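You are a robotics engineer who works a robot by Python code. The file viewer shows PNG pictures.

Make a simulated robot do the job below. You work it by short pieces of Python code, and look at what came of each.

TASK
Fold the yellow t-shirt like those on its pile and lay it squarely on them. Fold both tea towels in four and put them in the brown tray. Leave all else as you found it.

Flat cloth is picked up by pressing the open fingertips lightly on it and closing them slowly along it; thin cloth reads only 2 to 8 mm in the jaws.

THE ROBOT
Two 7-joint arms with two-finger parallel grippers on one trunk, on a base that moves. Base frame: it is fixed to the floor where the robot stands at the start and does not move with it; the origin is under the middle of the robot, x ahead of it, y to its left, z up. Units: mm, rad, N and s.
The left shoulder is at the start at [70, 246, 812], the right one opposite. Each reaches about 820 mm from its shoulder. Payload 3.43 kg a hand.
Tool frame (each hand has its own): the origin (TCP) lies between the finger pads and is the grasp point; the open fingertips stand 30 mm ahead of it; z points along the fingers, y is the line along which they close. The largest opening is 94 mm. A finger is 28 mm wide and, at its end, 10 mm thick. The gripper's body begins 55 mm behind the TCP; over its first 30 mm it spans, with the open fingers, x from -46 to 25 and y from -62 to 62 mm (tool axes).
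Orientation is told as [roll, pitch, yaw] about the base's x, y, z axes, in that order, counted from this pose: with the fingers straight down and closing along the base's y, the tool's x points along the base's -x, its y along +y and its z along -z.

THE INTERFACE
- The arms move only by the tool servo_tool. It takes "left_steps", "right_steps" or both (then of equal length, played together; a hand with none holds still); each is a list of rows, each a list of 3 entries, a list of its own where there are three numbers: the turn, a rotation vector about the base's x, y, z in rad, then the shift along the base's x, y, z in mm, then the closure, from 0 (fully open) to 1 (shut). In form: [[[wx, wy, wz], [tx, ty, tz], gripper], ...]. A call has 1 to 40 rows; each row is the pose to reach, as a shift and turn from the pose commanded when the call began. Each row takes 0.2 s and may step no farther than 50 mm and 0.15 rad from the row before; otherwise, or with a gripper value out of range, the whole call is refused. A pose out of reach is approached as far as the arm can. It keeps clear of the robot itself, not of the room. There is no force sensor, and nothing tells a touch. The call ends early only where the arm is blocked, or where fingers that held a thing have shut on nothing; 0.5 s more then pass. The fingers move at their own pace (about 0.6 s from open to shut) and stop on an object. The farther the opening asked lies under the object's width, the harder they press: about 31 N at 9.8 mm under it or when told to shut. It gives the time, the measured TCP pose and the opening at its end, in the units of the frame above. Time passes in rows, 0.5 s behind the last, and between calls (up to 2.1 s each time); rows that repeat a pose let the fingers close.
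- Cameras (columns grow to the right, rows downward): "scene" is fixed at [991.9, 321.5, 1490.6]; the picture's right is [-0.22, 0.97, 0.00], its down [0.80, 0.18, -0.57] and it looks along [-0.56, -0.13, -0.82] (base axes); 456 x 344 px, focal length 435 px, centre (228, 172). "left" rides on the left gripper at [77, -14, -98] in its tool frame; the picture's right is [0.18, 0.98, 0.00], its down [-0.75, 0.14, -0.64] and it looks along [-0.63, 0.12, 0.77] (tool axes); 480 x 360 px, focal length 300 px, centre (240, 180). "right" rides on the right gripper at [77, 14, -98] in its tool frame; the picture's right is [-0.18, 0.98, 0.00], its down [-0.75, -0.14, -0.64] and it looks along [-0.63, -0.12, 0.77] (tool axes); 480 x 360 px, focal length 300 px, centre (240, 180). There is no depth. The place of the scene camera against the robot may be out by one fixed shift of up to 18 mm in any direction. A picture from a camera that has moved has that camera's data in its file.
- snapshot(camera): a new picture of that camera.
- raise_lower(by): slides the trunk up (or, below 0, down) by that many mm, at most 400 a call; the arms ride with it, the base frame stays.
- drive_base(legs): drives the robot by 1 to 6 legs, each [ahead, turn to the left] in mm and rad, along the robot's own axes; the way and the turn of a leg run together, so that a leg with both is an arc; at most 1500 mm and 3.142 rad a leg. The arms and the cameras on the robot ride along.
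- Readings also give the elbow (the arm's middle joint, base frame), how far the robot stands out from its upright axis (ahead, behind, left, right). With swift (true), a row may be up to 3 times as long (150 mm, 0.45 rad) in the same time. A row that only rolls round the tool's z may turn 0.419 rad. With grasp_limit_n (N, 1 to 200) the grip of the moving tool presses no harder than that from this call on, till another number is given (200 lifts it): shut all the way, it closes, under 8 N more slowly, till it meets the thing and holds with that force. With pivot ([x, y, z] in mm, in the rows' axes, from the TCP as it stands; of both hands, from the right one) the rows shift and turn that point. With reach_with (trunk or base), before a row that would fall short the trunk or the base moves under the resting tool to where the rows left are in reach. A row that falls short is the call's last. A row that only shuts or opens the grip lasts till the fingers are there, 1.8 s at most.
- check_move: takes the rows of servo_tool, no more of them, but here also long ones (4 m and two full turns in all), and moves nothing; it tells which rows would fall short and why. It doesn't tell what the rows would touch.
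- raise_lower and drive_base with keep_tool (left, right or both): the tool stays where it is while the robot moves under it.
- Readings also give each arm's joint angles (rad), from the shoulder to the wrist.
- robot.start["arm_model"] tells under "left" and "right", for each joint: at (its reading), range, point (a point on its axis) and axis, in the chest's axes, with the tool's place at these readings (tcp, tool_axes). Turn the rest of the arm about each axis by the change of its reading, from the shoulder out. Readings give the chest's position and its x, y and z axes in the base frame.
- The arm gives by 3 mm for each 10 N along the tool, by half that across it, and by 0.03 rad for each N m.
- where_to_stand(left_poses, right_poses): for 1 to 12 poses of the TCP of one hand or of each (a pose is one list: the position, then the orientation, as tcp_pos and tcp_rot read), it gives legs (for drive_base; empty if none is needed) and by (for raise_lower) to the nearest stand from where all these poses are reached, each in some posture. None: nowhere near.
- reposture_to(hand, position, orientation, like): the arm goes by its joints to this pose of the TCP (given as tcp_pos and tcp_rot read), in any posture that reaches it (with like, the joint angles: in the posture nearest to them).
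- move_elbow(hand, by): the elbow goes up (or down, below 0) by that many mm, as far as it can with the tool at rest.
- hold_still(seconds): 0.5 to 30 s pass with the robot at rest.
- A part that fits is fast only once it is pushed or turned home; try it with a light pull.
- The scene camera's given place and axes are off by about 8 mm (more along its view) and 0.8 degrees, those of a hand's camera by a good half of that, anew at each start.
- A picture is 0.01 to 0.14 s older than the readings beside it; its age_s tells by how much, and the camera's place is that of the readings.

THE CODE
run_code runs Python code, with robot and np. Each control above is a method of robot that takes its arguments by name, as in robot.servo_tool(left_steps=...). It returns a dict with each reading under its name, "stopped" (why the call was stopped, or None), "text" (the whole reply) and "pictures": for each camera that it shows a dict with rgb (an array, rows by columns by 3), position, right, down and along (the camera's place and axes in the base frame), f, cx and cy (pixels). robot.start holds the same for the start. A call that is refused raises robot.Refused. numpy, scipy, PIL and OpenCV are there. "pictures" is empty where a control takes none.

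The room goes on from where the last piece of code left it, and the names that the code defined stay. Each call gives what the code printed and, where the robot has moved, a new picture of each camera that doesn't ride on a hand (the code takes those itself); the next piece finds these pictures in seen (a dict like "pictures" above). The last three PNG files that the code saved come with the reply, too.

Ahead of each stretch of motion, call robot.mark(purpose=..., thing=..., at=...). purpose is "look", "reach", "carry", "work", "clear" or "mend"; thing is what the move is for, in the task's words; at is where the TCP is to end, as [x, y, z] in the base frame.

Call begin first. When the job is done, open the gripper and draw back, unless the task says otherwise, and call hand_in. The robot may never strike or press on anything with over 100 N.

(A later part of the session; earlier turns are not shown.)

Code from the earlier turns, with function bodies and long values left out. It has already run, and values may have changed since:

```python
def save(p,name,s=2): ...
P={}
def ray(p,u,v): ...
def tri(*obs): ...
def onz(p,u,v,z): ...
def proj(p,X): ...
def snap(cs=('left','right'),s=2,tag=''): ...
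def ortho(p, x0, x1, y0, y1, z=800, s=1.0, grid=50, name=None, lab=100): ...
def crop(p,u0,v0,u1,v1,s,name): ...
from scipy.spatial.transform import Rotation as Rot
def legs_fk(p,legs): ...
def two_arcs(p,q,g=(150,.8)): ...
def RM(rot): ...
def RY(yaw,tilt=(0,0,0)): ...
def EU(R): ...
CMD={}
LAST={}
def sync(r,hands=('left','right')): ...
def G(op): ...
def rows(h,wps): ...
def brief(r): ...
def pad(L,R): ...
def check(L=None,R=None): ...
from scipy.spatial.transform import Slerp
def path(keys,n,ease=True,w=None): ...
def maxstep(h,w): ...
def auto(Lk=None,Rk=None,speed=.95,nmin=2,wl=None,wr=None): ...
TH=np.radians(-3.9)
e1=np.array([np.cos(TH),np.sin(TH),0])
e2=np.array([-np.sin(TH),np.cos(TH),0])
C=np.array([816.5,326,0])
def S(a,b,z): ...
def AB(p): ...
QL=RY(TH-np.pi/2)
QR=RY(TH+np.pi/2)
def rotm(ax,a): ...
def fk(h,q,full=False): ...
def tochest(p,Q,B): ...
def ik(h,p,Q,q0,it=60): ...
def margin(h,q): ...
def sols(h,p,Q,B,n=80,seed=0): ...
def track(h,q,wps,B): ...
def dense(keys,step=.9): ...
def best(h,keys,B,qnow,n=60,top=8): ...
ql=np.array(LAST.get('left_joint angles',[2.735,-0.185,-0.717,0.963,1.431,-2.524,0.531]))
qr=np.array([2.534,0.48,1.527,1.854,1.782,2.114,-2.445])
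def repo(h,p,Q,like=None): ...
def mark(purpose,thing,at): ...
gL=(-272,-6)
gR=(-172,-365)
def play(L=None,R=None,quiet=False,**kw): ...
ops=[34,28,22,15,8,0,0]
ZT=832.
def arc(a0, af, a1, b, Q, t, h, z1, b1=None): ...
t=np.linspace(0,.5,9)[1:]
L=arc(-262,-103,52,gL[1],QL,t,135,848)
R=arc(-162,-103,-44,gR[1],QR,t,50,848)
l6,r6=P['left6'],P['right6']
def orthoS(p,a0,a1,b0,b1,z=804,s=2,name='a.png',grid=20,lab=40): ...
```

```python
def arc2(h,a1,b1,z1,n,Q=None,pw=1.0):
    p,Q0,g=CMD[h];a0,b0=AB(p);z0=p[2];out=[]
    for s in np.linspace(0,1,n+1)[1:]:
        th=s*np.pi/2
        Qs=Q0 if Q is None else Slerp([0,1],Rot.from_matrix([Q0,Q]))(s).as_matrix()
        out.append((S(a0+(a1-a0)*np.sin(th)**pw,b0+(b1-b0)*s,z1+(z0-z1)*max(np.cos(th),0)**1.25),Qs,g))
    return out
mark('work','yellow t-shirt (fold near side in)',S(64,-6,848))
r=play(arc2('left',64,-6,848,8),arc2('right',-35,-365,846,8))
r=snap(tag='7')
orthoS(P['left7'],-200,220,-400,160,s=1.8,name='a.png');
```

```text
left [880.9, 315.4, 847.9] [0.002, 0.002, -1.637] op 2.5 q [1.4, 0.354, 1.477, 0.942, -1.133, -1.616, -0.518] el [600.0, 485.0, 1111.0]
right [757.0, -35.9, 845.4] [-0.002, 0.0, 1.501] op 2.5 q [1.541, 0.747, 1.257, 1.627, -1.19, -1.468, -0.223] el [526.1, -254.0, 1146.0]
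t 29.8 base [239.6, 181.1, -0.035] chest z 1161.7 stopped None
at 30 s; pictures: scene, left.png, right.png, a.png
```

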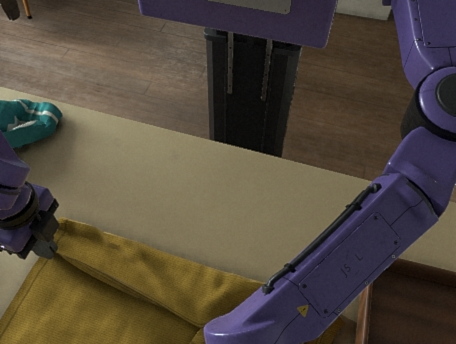

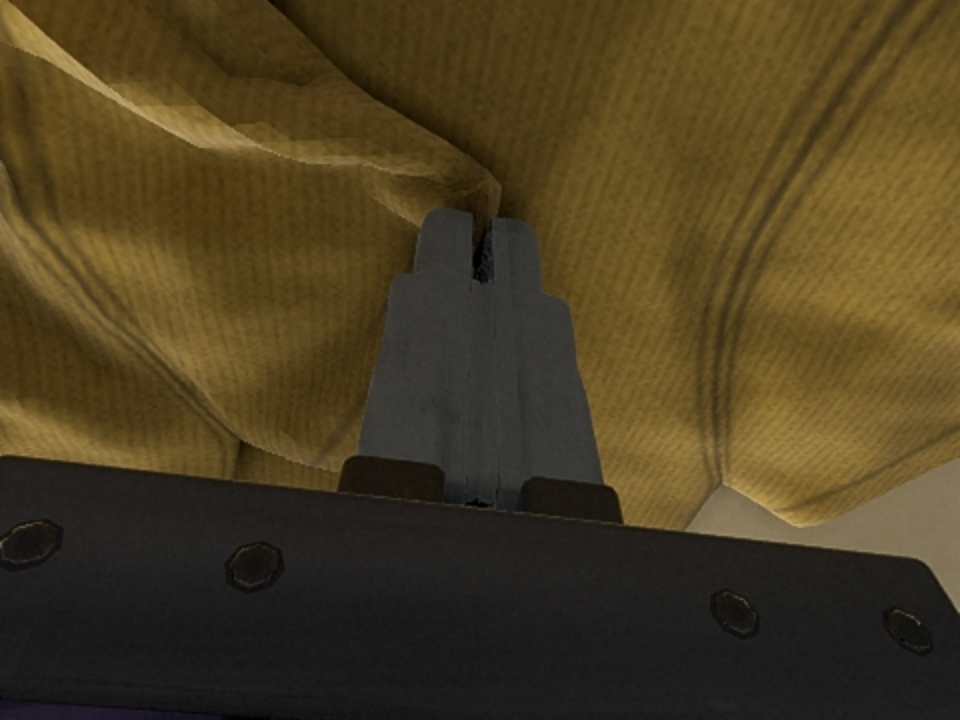

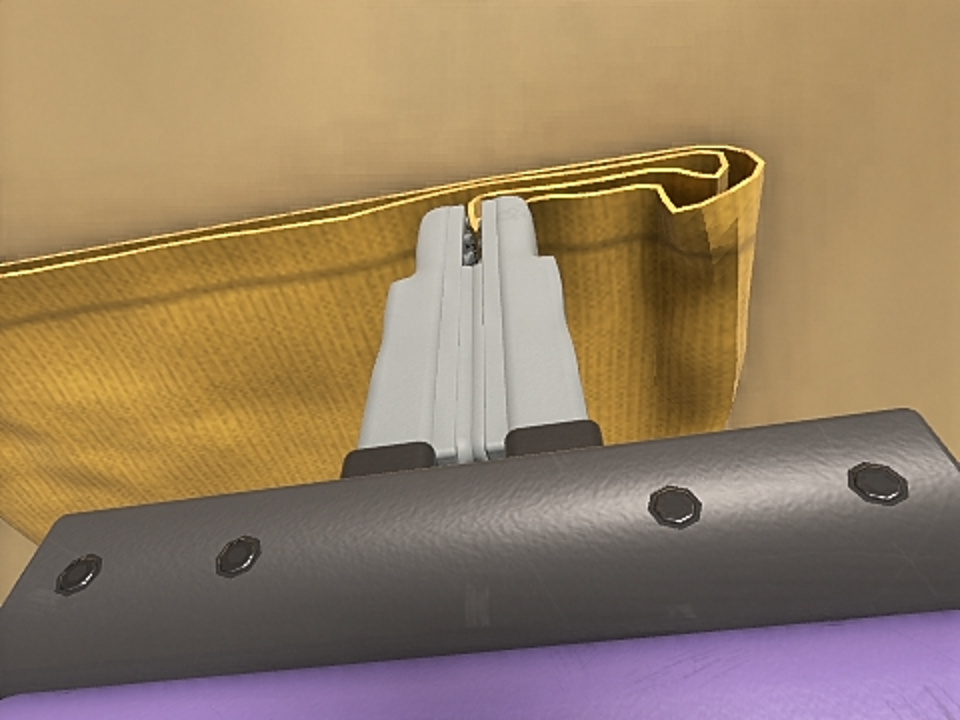

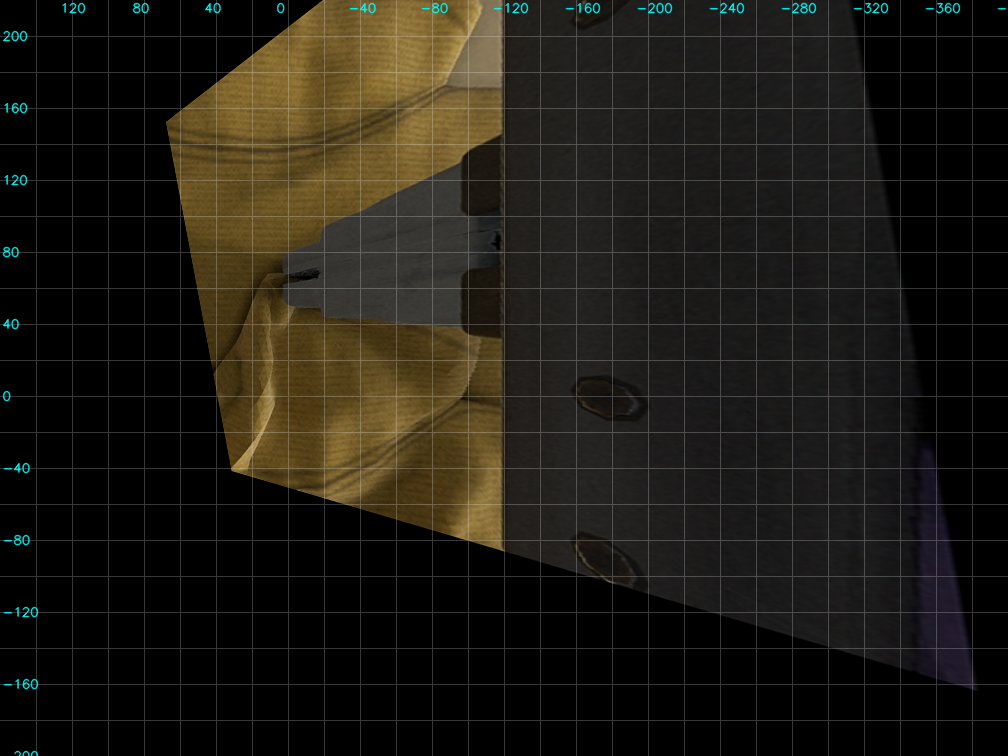

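```python
r7=P['right7']
for n,p,u,v,z in [('fold',r7,765,160,808),('fold2',r7,728,428,808),('far side',r7,35,550,804)]:
    x=onz(p,u/2,v/2,z);print(n,x.round(),AB(x))
orthoS(seen['scene'],-200,120,-450,180,z=808,s=1.6,name='a.png');
```

```text
fold [687. -44. 808.] [-103.6 -377.6]
fold2 [695.  46. 808.] [-101.9 -287.9]
far side [970.  54. 804.] [ 171.3 -261.4]
at 30 s; pictures: a.png
```

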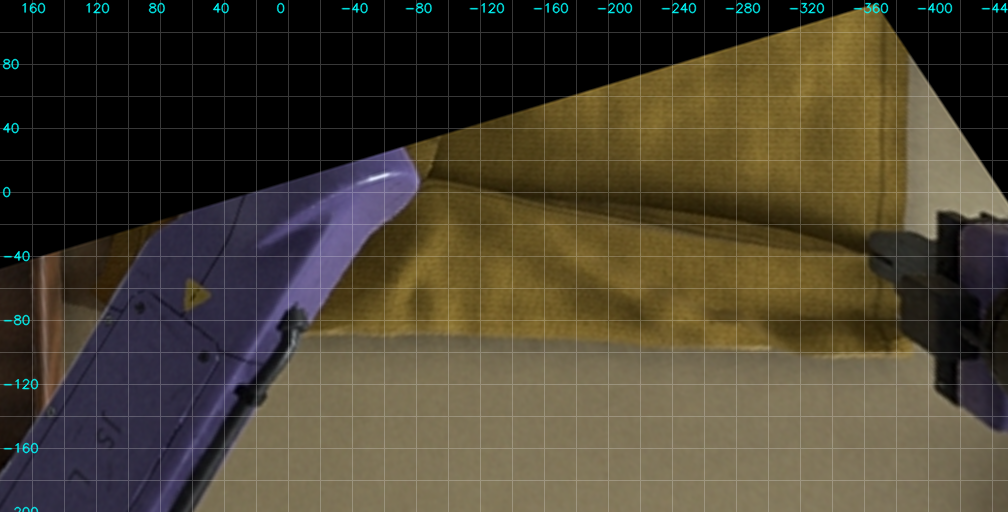

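```python
mark('clear','yellow t-shirt',S(70,-6,930))
L=[(S(62,-6,846),QL,G(20)),(S(62,-6,848),QL,G(40)),(S(64,-6,865),QL,G(40)),(S(66,-6,900),QL,G(40)),(S(70,-6,930),QL,G(40))]
R=[(S(-35,-365,845),QR,G(20)),(S(-33,-365,847),QR,G(40)),(S(-28,-365,865),QR,G(40)),(S(-20,-365,900),QR,G(40)),(S(-10,-365,930),QR,G(40))]
r=play(L,R)
r=snap(tag='8')
orthoS(seen['scene'],-200,120,-450,180,z=808,s=1.6,name='a.png');
```

```text
left [886.6, 315.0, 929.8] [0.002, 0.002, -1.637] op 39.7 q [1.534, 0.382, 1.497, 0.995, -1.0, -1.782, -0.431] el [603.0, 493.0, 1150.0]
right [781.7, -37.7, 930.0] [-0.002, 0.0, 1.501] op 39.5 q [1.709, 0.728, 1.271, 1.581, -0.983, -1.628, -0.223] el [529.0, -250.0, 1186.0]
t 31.3 base [239.6, 181.1, -0.035] chest z 1162.5 stopped None
at 31 s; pictures: scene, left.png, right.png, a.png
```

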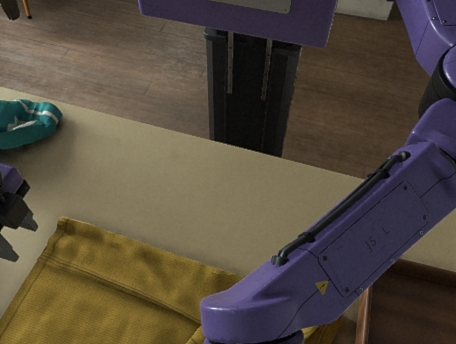

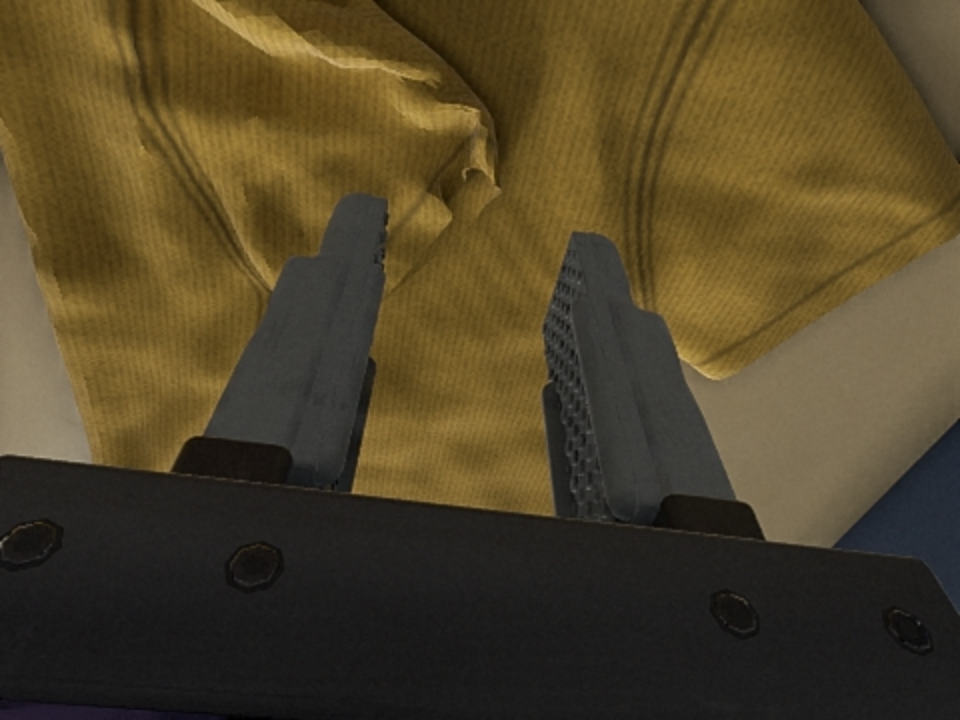

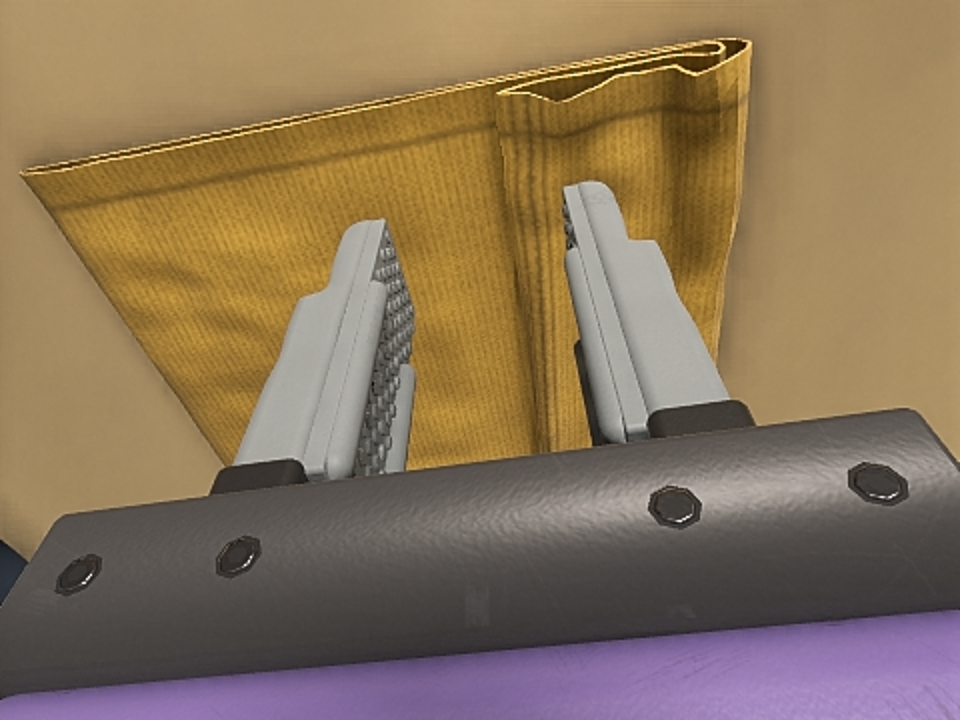

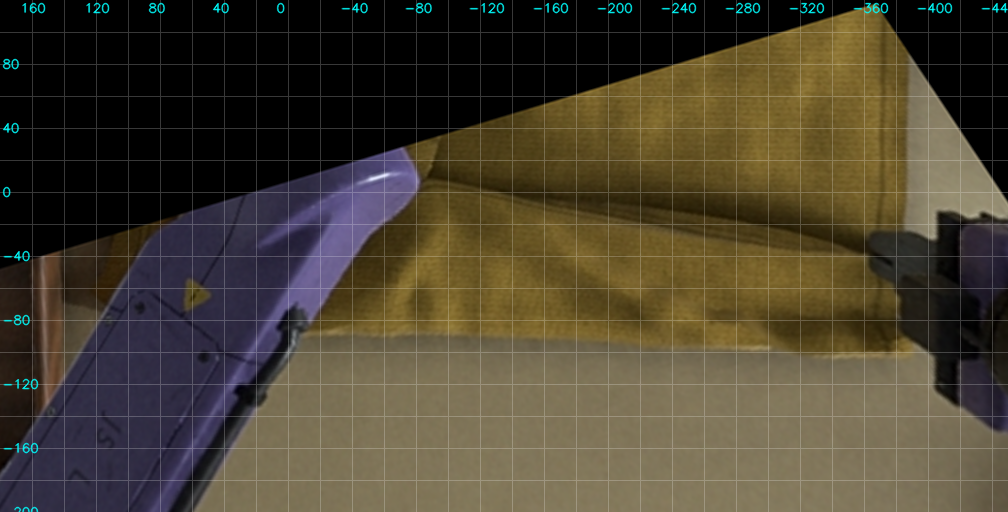

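```python
def drive(legs,**kw):
    r=robot.drive_base(legs=[[float(a),float(b)] for a,b in legs],**kw);sync(r);brief(r);return r
mark('reach','yellow t-shirt (far side)',S(255,-6,930))
r=drive([[185,-0.03]])
r=snap(('scene','left','right'),tag='9')
orthoS(P['left9'],-130,330,-400,160,s=1.8,name='a.png');
orthoS(P['scene9'],-200,120,-450,180,z=808,s=1.6,name='b.png');
```

```text
left [1072.5, 284.3, 930.1] [0.004, 0.002, -1.67] op 39.7 q [1.534, 0.38, 1.497, 0.991, -1.0, -1.782, -0.435] el [795.0, 471.0, 1150.0]
right [956.0, -65.0, 930.3] [-0.002, 0.0, 1.468] op 39.5 q [1.709, 0.728, 1.271, 1.581, -0.983, -1.627, -0.225] el [697.0, -268.0, 1186.0]
t 33.5 base [422.3, 168.4, -0.075] chest z 1162.6 stopped None
at 33 s; pictures: scene, right.png, a.png, b.png
```

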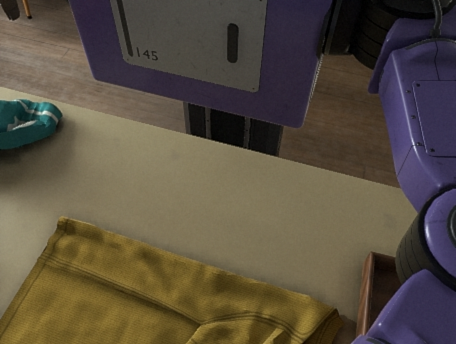

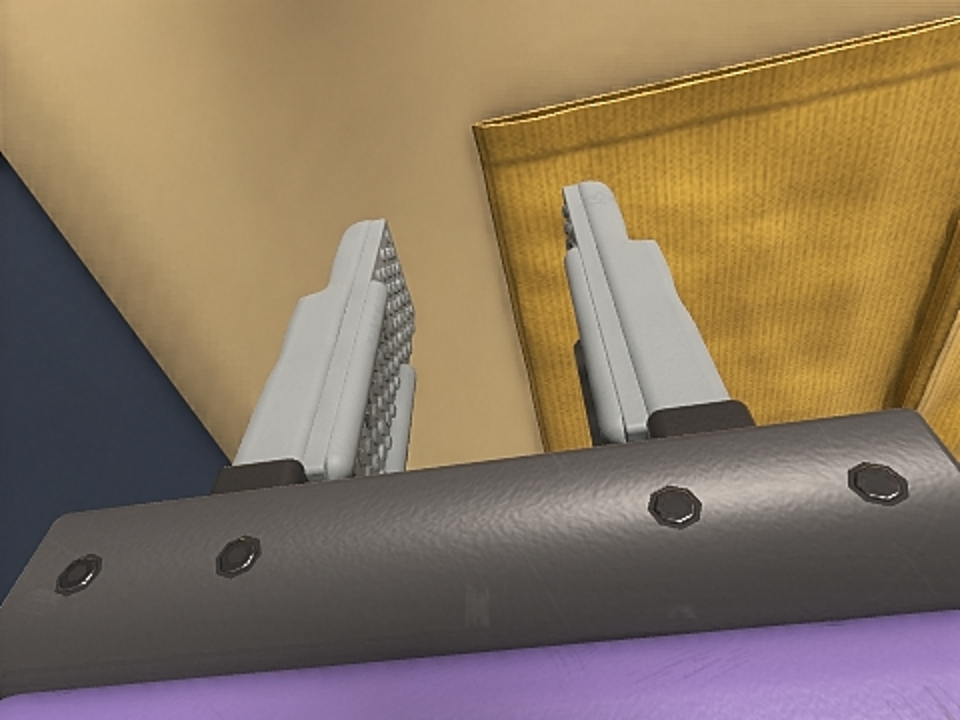

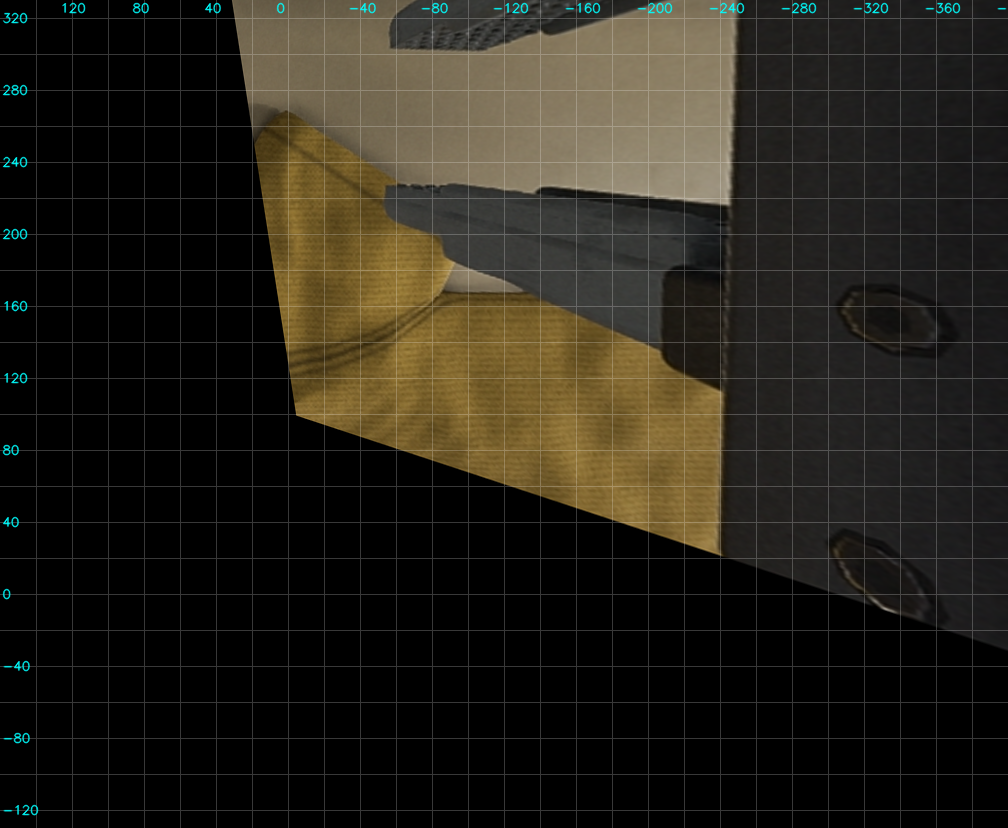

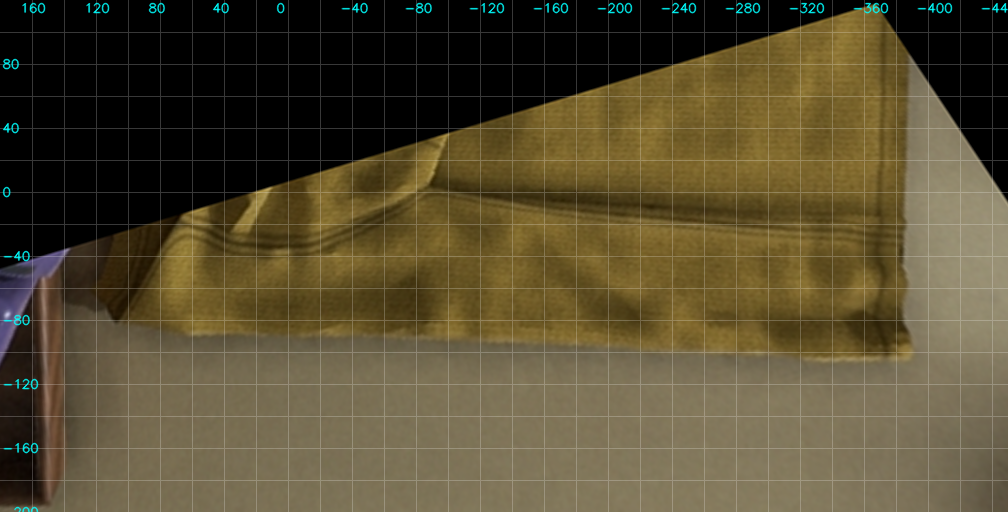

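```python
r9=P['right9']
for n,p,u,v,z in [('far hem',r9,472,127,804),('far side',r9,543,450,804),('wall',r9,0,150,802),('wall',r9,232,462,802)]:
    x=onz(p,u/2,v/2,z);print(n,x.round(),AB(x))
E=AB(onz(r9,236,63.5,804))
gL=(257,-7);gR=(E[0]-12,E[1]+16)
mark('reach','yellow t-shirt (far sleeve and hem corner)',S(*gL,830))
L,R=auto([(S(*gL,850),QL,G(38)),(S(*gL,830),QL,G(38))],[(S(*gR,850),QR,G(38)),(S(*gR,830.5),QR,G(38))],speed=.45,wl=[3,2.2],wr=[3,2.2])
r=play(L,R)
r=snap(tag='10')
```

```text
far hem [958. -68. 804.] [ 168.4 -383.8]
far side [972. 112. 804.] [ 169.9 -203. ]
wall [1133. -110.  802.] [ 345.7 -413.9]
wall [1146.   74.  802.] [ 345.6 -229.1]
left [1072.6, 301.6, 832.0] [0.0, 0.002, -1.635] op 39.5 q [1.382, 0.349, 1.45, 0.874, -1.126, -1.571, -0.562] el [792.0, 462.0, 1106.0]
right [948.2, -51.6, 833.0] [0.002, 0.0, 1.503] op 39.5 q [1.534, 0.66, 1.223, 1.517, -1.169, -1.424, -0.302] el [710.0, -253.0, 1144.0]
t 35.3 base [422.3, 168.4, -0.075] chest z 1162.5 stopped None
at 35 s; pictures: scene, left.png, right.png
```

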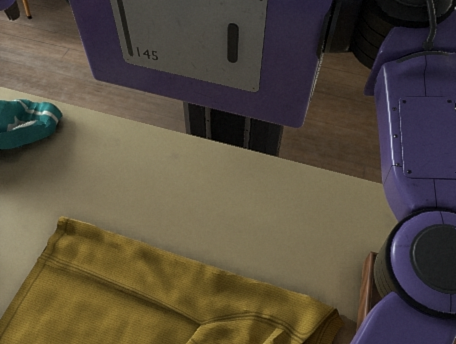

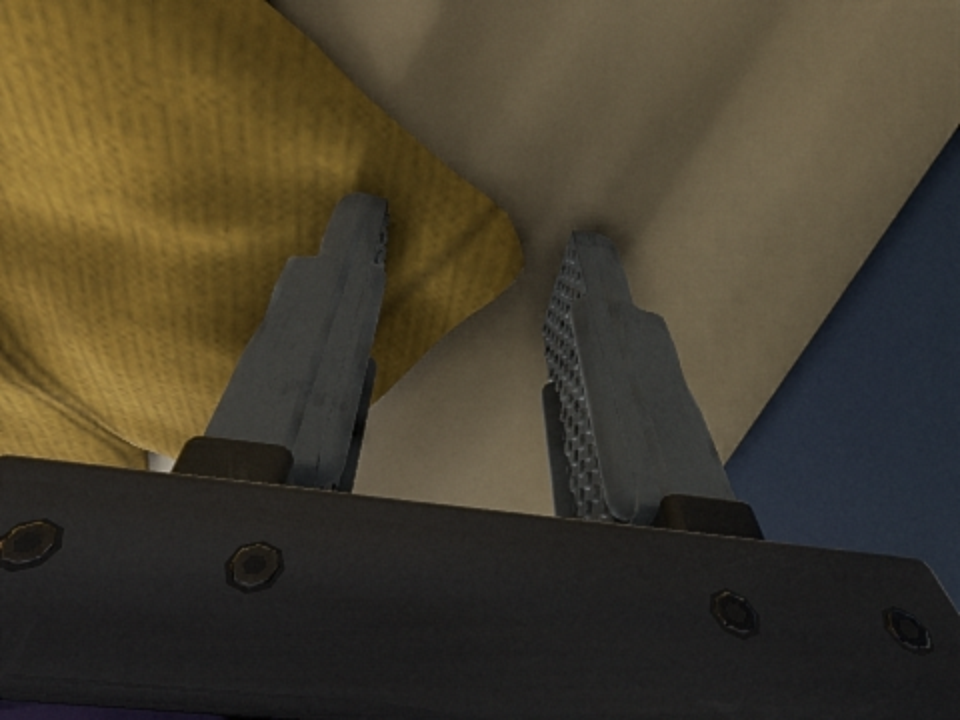

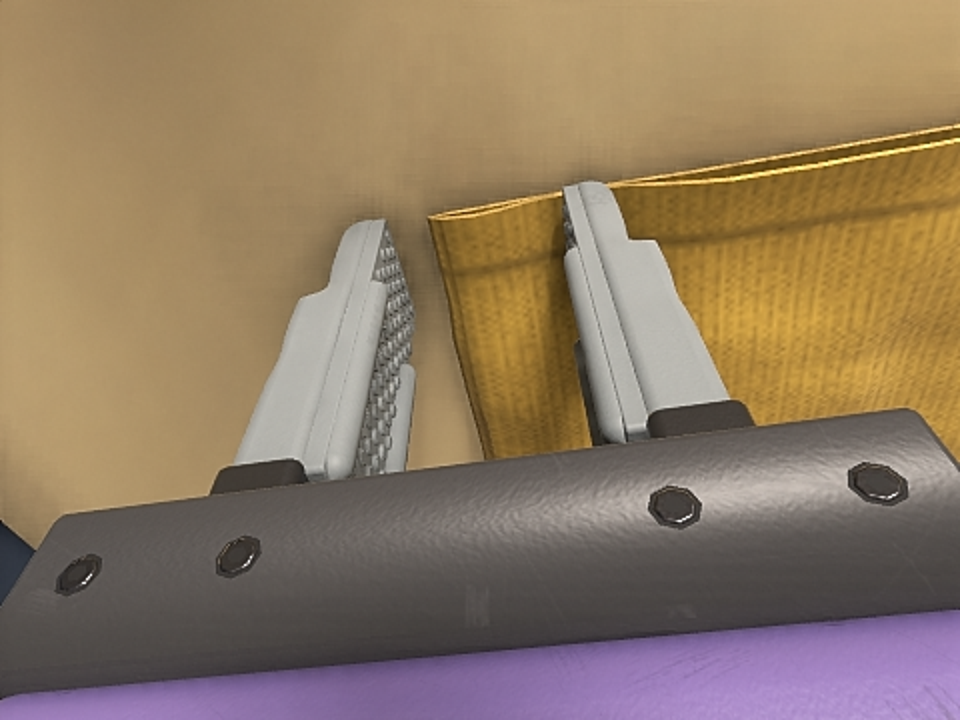

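```python
ops=[33,27,21,14,7,0,0]
mark('work','yellow t-shirt (fold far side in)',S(-48,-7,856))
L=[(S(gL[0]-13*(40-o)/40,gL[1],830),QL,G(o)) for o in ops]
R=[(S(gR[0]-13*(40-o)/40,gR[1],830.5),QR,G(o)) for o in ops]
r=play(L,R)
r_=snap(tag='11'); save(P['right11'],'b.png')
if r['left_opening']>1.5 and r['right_opening']>1.5:
    t=np.linspace(0,1,17)[1:]
    L=arc(gL[0]-13,0,-48,gL[1],QL,t,135,856);R=arc(gR[0]-13,0,20,gR[1],QR,t,52,847)
    print(maxstep('left',L))
    r=play(L,R)
    r_=snap(tag='12')
```

```text
left [1060.0, 302.4, 832.0] [0.003, -0.002, -1.637] op 2.7 q [1.395, 0.41, 1.431, 0.995, -1.136, -1.552, -0.511] el [789.0, 479.0, 1110.0]
right [936.2, -50.7, 833.1] [-0.002, 0.0, 1.503] op 4.4 q [1.55, 0.689, 1.206, 1.581, -1.19, -1.412, -0.271] el [705.1, -260.0, 1147.0]
t 37.0 base [422.3, 168.4, -0.075] chest z 1162.3 stopped None
0.5972888858495586
left [768.3, 322.3, 855.3] [0.0, 0.0, -1.637] op 2.7 q [1.487, 1.052, 1.232, 2.356, -1.436, -1.567, 0.248] el [693.0, 636.0, 1139.0]
right [812.1, -41.7, 846.4] [0.002, 0.0, 1.504] op 4.4 q [1.621, 0.934, 1.124, 2.11, -1.347, -1.433, 0.04] el [654.0, -311.0, 1160.0]
t 40.8 base [422.3, 168.4, -0.075] chest z 1163.2 stopped None
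at 42 s; pictures: scene, b.png, left.png, right.png
```

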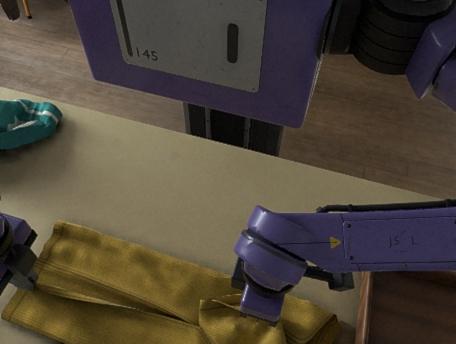

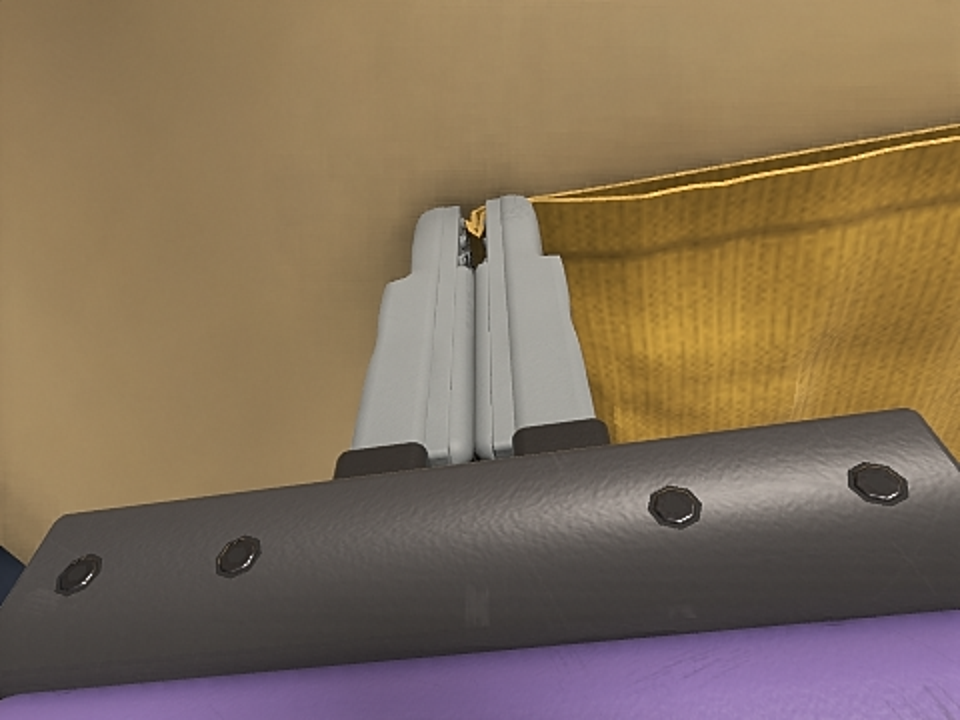

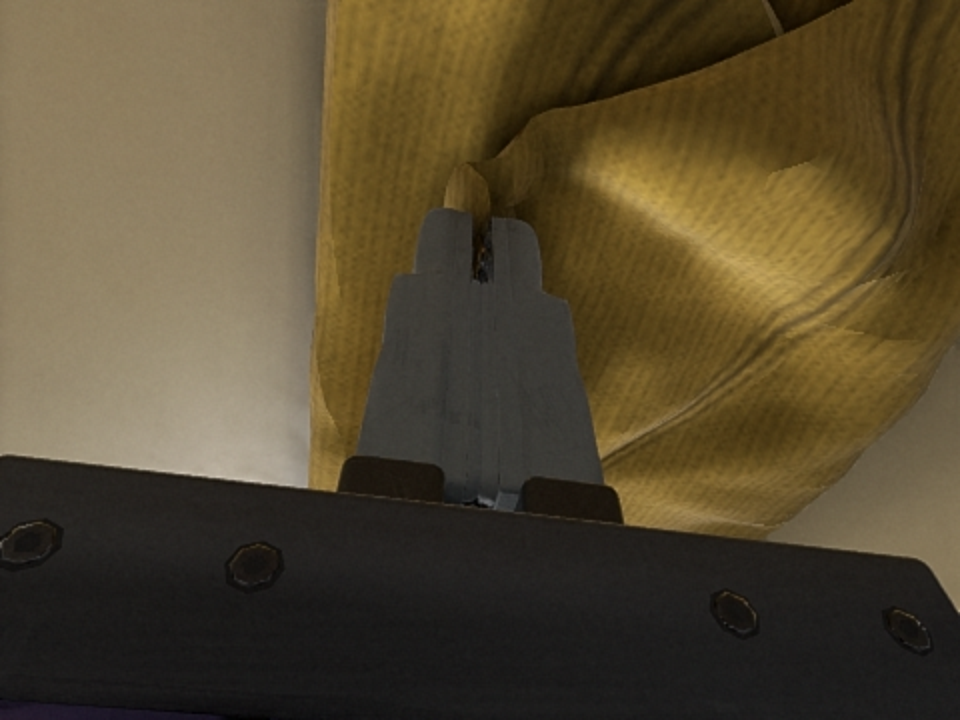

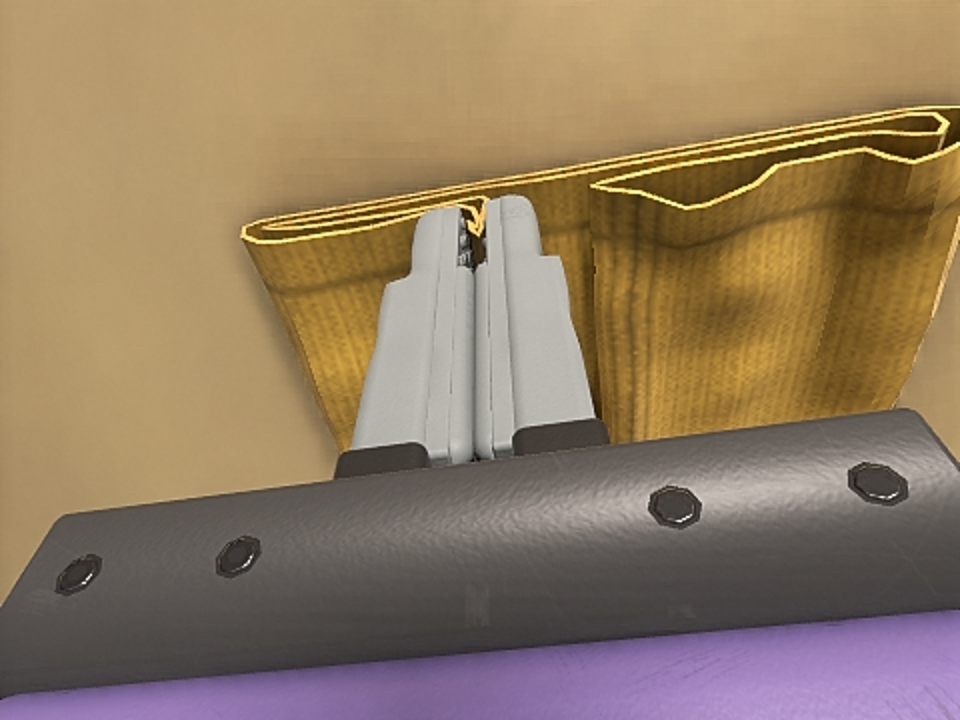

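```python
r12,l12=P['right12'],P['left12']
for n,p,u,v,z in [('far fold',r12,242,236,806),('far fold2',r12,342,450,808),('near fold',r12,895,405,808),('near fold',r12,940,290,808),('near',l12,326,10,808),('near',l12,310,480,808),('far',l12,955,340,812),('far',l12,900,420,812),('far',l12,775,535,812)]:
    x=onz(p,u/2,v/2,z);print(n,x.round(),AB(x))
orthoS(seen['scene'],-200,120,-450,180,z=808,s=1.6,name='a.png');
```

```text
far fold [870. -61. 806.] [  79.5 -382.8]
far fold2 [876.  19. 808.] [  80.1 -302.3]
near fold [698.  43. 808.] [ -98.5 -290. ]
near fold [694.  -0. 808.] [ -99.5 -333.8]
near [730. 372. 808.] [-89.5  40.2]
near [717. 213. 808.] [ -91.8 -119.3]
far [913. 308. 812.] [ 97.6 -11.5]
far [916. 274. 812.] [102.7 -45. ]
far [903. 206. 812.] [  94.5 -114. ]
at 42 s; pictures: a.png
```

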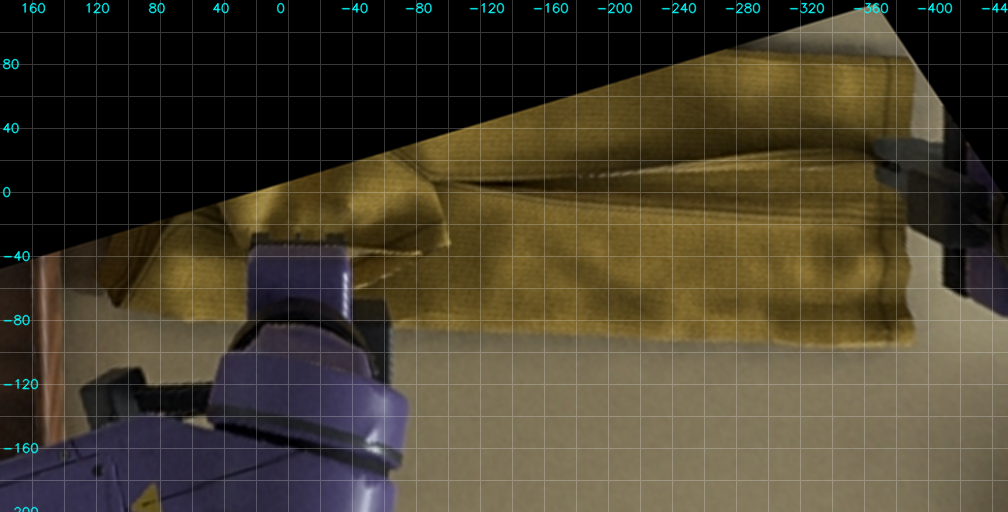

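```python
mark('clear','yellow t-shirt',S(-30,40,990))
L=[(S(-50,-7,854),QL,G(20)),(S(-53,-7,856),QL,G(40)),(S(-53,-5,875),QL,G(40)),(S(-48,5,915),QL,G(40)),(S(-40,20,955),QL,G(40)),(S(-30,40,980),QL,G(40))]
R=[(S(20,gR[1],846),QR,G(20)),(S(15,gR[1],847),QR,G(40)),(S(12,gR[1],866),QR,G(40)),(S(10,gR[1],900),QR,G(40)),(S(8,-372,935),QR,G(40)),(S(5,-375,955),QR,G(40))]
r=play(L,R)
r=snap(('scene','left','right'),tag='13')
orthoS(P['left13'],-200,200,-450,180,z=810,s=1.6,name='a.png');
```

```text
left [789.0, 368.4, 980.1] [-0.002, 0.0, -1.639] op 39.7 q [1.773, 1.271, 1.386, 2.41, -0.932, -1.859, 0.155] el [642.0, 670.0, 1182.0]
right [796.6, -48.3, 954.4] [0.003, 0.002, 1.504] op 40.3 q [1.854, 1.052, 1.213, 2.258, -1.023, -1.677, 0.11] el [623.0, -330.0, 1201.0]
t 44.1 base [422.3, 168.4, -0.075] chest z 1164.3 stopped None
at 44 s; pictures: scene, left.png, right.png, a.png
```

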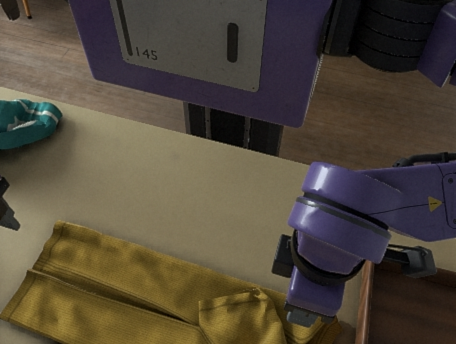

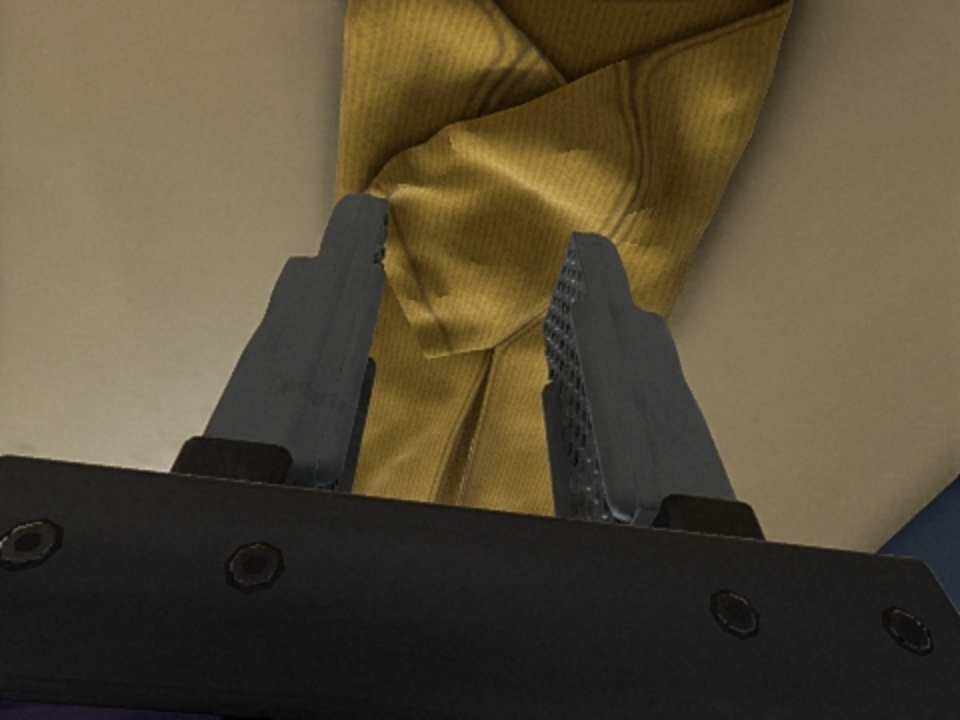

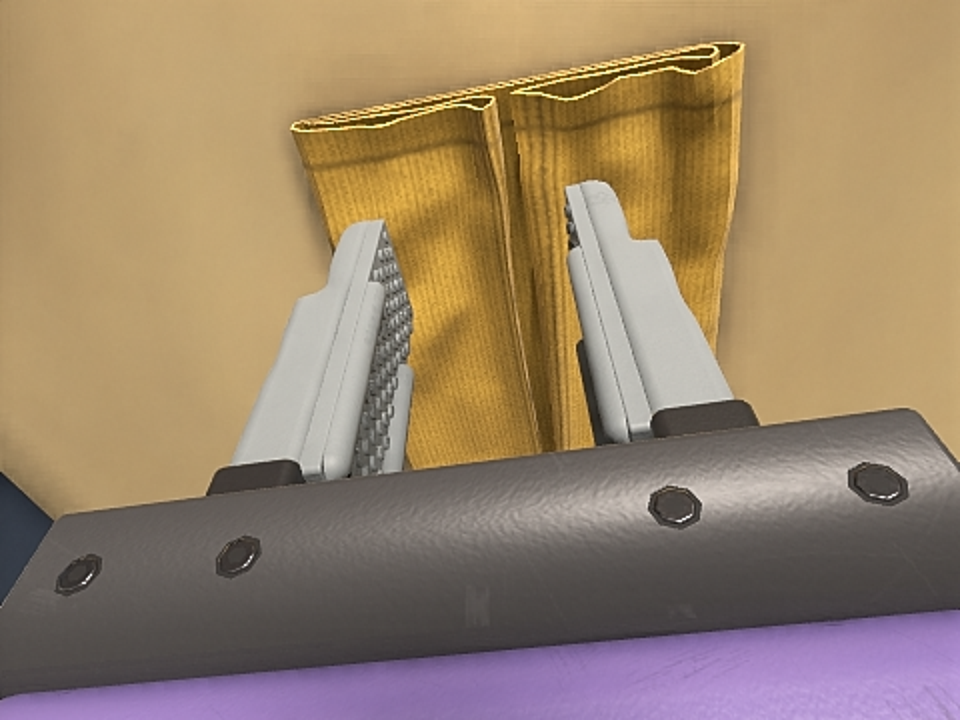

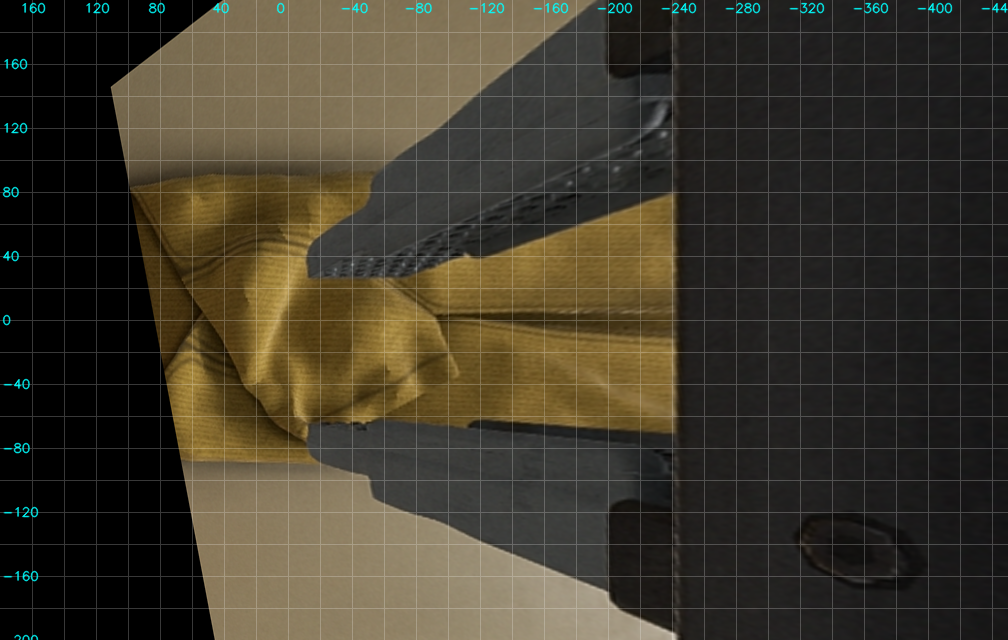

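```python
r13=P['right13']
for n,p,u,v,z in [('far c',r13,291,127,805),('near c',r13,745,44,805),('mid',r13,510,83,803),('far',r13,332,248,806),('near',r13,718,370,806)]:
    x=onz(p,u/2,v/2,z);print(n,x.round(),AB(x))
def tiltF(deg): return np.radians(-deg)*e2   # fingers point forward (+a) by deg
def tiltB(deg): return np.radians(deg)*e1    # fingers point to +b by deg
QLh=RY(TH-np.pi+1e-3);QRh=RY(TH,tiltF(12))
print(QRh[:,2],QLh[:,0])
aL,aR=60,-76
L,R=auto([(S(30,-200,960),RY(TH-2.3),G(40)),(S(aL,-372,880),QLh,G(40))],[(S(-50,-385,930),RY(TH+.6),G(40)),(S(aR,-372,880),QRh,G(40))])
print(len(L))
Lf=[(S(aL,-372,832),QLh,1),(S(aL,-280,960),QLh,1),(S(aL,-130,1040),QLh,1),(S(aL,20,970),QLh,1),(S(aL,100,860),QLh,1)]
Rf=[(S(aR,-372,832),QRh,1),(S(aR,-280,960),QRh,1),(S(aR,-130,1040),QRh,1),(S(aR,20,970),QRh,1),(S(aR,100,860),QRh,1)]
_=check(L+Lf,R+Rf)
```

```text
far c [871. -62. 805.] [  81.1 -383.8]
near c [694. -48. 805.] [ -96.7 -381.6]
mid [782. -56. 803.] [  -8.5 -383.6]
far [877.  -8. 806.] [  83.1 -328.7]
near [705. 114. 806.] [ -97.2 -219. ]
[ 0.20743023 -0.01414117 -0.9781476 ] [ 0.9977518  -0.06701757  0.        ]
14
right hand would fall short: row 10, 11, 12, 13, 14, 15, 16, 17, 19 (row 10: joint 4 at its end (1 is at the shoulder); short by 5.0 mm and 0.052 rad; no clear posture reaches the last pose from here; with reach_with the robot looks for a place from which the rows are in reach)
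at 44 s; pictures: scene
```

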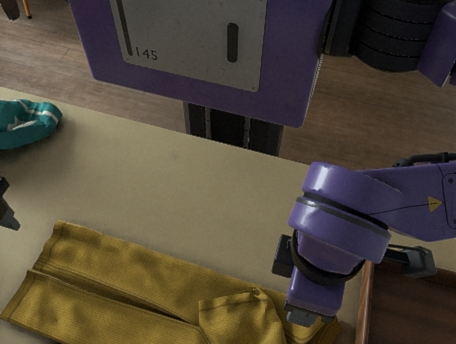

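```python
QRh=RY(TH)
L,R=auto([(S(30,-200,960),RY(TH-2.3),G(40)),(S(aL,-372,870),QLh,G(40))],[(S(-40,-385,925),RY(TH+.7),G(40)),(S(aR,-372,870),QRh,G(40))])
def halffold(tilt,bend=100,n=20):
    Lf=[];Rf=[]
    for s in np.linspace(0,1,n+1)[1:]:
        b=(-358+bend)/2-(bend+358)/2*np.cos(np.pi*s);z=832+185*np.sin(np.pi*s)**1.3+(862-832)*s
        Lf.append((S(aL,b,z),QLh,1.));Rf.append((S(aR,b,z),RY(TH,tiltF(tilt*np.clip((s-.35)/.5,0,1))),1.))
    return Lf,Rf
for tl in (0,15,25):
    Lf,Rf=halffold(tl)
    print(tl,len(L));_=check(L+[(S(aL,-372,832),QLh,1)]+Lf,R+[(S(aR,-372,832),QRh,1)]+Rf)
```

```text
0 14
right hand would fall short: row 31, 32, 33, 34, 35 (row 31: joint 2 at its end (1 is at the shoulder); short by 11.0 mm and 0.0 rad; no clear posture reaches the last pose from here; with reach_with the robot looks for a place from which the rows are in reach)
15 14
right hand would fall short: row 31, 32, 33, 34, 35 (row 31: joint 2 at its end (1 is at the shoulder); short by 18.0 mm and 0.017 rad; no clear posture reaches the last pose from here; it does with the tool turned by [0.506, -0.035, 0.14] rad about the base axes; with reach_with the robot looks for a place from which the rows are in reach)
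25 14
right hand would fall short: row 31, 32, 33, 34, 35 (row 31: joint 2 at its end (1 is at the shoulder); short by 26.0 mm and 0.035 rad; no clear posture reaches the last pose from here; it does with the tool turned by [0.471, -0.035, 0.227] rad about the base axes; with reach_with the robot looks for a place from which the rows are in reach)
at 44 s; pictures: scene
```

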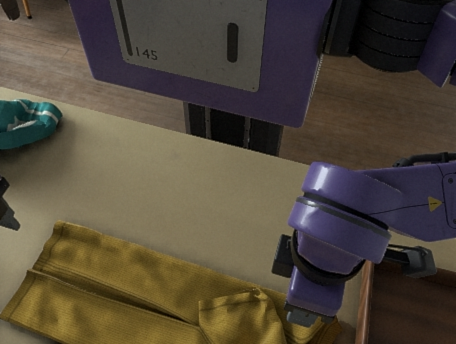

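```python
Lf,Rf=halffold(0)
for hd in (.2,.3,.4):
    B2=[423,167,hd,1163]
    print('heading',hd)
    best('right',[Rf[9],Rf[14],Rf[-1]],B2,qr,n=25,top=2)
    best('left',[Lf[9],Lf[14],Lf[-1]],B2,ql,n=25,top=2)
mark('reach','yellow t-shirt (hem corners)',S(aL,-372,832))
r=play(L,R)
r=snap(tag='14')
```

```text
heading 0.2
0.11 [ 1.31  0.42  1.96  2.23  0.56  2.51 -2.11] dq 1.23 el0 [ 347. -304.  -66.] elz min -126.0 mg [1.7 0.1 0.7 0.4 2.4 0.4 0.9]
0.1 [ 1.27  0.4   1.99  2.23  0.46  2.6  -2.18] dq 1.32 el0 [ 345. -300.  -77.] elz min -137.0 mg [1.7 0.1 0.6 0.4 2.4 0.3 0.8]
0.68 [ 1.81  0.15  1.49  1.56 -0.75 -1.85 -1.43] dq 2.21 el0 [351. 297.  55.] elz min -36.0 mg [1.2 0.7 1.1 0.7 1.6 1.  1.1]
0.67 [1.84 0.15 1.46 1.56 1.27 1.82 0.55] dq 4.34 el0 [349. 295.  67.] elz min -3.0 mg [1.1 0.7 1.1 0.7 1.6 1.1 2.5]
heading 0.3
0.25 [ 1.71  0.63  1.66  2.32 -0.72 -1.98  2.72] dq 5.16 el0 [ 339. -355.   28.] elz min -74.0 mg [1.3 0.3 0.9 0.3 1.6 0.9 0.3]
0.24 [ 1.81  0.63  1.58  2.32 -0.73 -1.88  2.65] dq 5.1 el0 [ 335. -355.   52.] elz min -53.0 mg [1.2 0.2 1.  0.3 1.7 1.  0.3]
0.53 [ 1.78  0.01  1.52  1.44 -0.75 -1.88 -1.49] dq 2.23 el0 [356. 255.  50.] elz min -43.0 mg [1.2 0.5 1.1 0.9 1.6 1.  1. ]
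0.53 [1.84 0.01 1.46 1.44 1.28 1.82 0.47] dq 4.34 el0 [353. 253.  67.] elz min -6.0 mg [1.1 0.5 1.1 0.9 1.6 1.1 2.6]
heading 0.4
0.23 [ 2.12  0.73  1.32  2.4   1.45  1.64 -1.58] dq 0.86 el0 [ 302. -380.  114.] elz min 15.0 mg [0.9 0.3 1.2 0.2 1.4 1.3 1.5]
0.23 [ 2.04  0.74  1.39  2.4   1.39  1.7  -1.59] dq 0.85 el0 [ 308. -383.   98.] elz min 2.0 mg [1.  0.3 1.2 0.2 1.5 1.2 1.4]
0.39 [ 1.76 -0.13  1.54  1.31 -0.76 -1.91 -1.55] dq 2.26 el0 [356. 213.  44.] elz min -50.0 mg [1.2 0.4 1.  1.  1.7 1.  1. ]
0.38 [ 1.62 -0.14  1.69  1.31  0.87  2.09  0.28] dq 4.62 el0 [359. 212.   8.] elz min -69.0 mg [1.4 0.4 0.9 1.  2.  0.8 2.7]
left [850.8, -48.9, 870.2] [-0.005, -0.004, 3.074] op 39.7 q [1.318, -0.332, 1.548, 0.956, -1.239, -1.798, -1.278] el [757.0, 270.0, 1096.0]
right [715.6, -39.7, 869.2] [-0.004, 0.004, -0.068] op 40.3 q [1.806, 1.077, 0.93, 2.471, -1.428, -1.449, 1.822] el [617.0, -335.0, 1182.0]
t 47.5 base [422.3, 168.4, -0.075] chest z 1162.6 stopped None
at 47 s; pictures: scene, left.png, right.png
```

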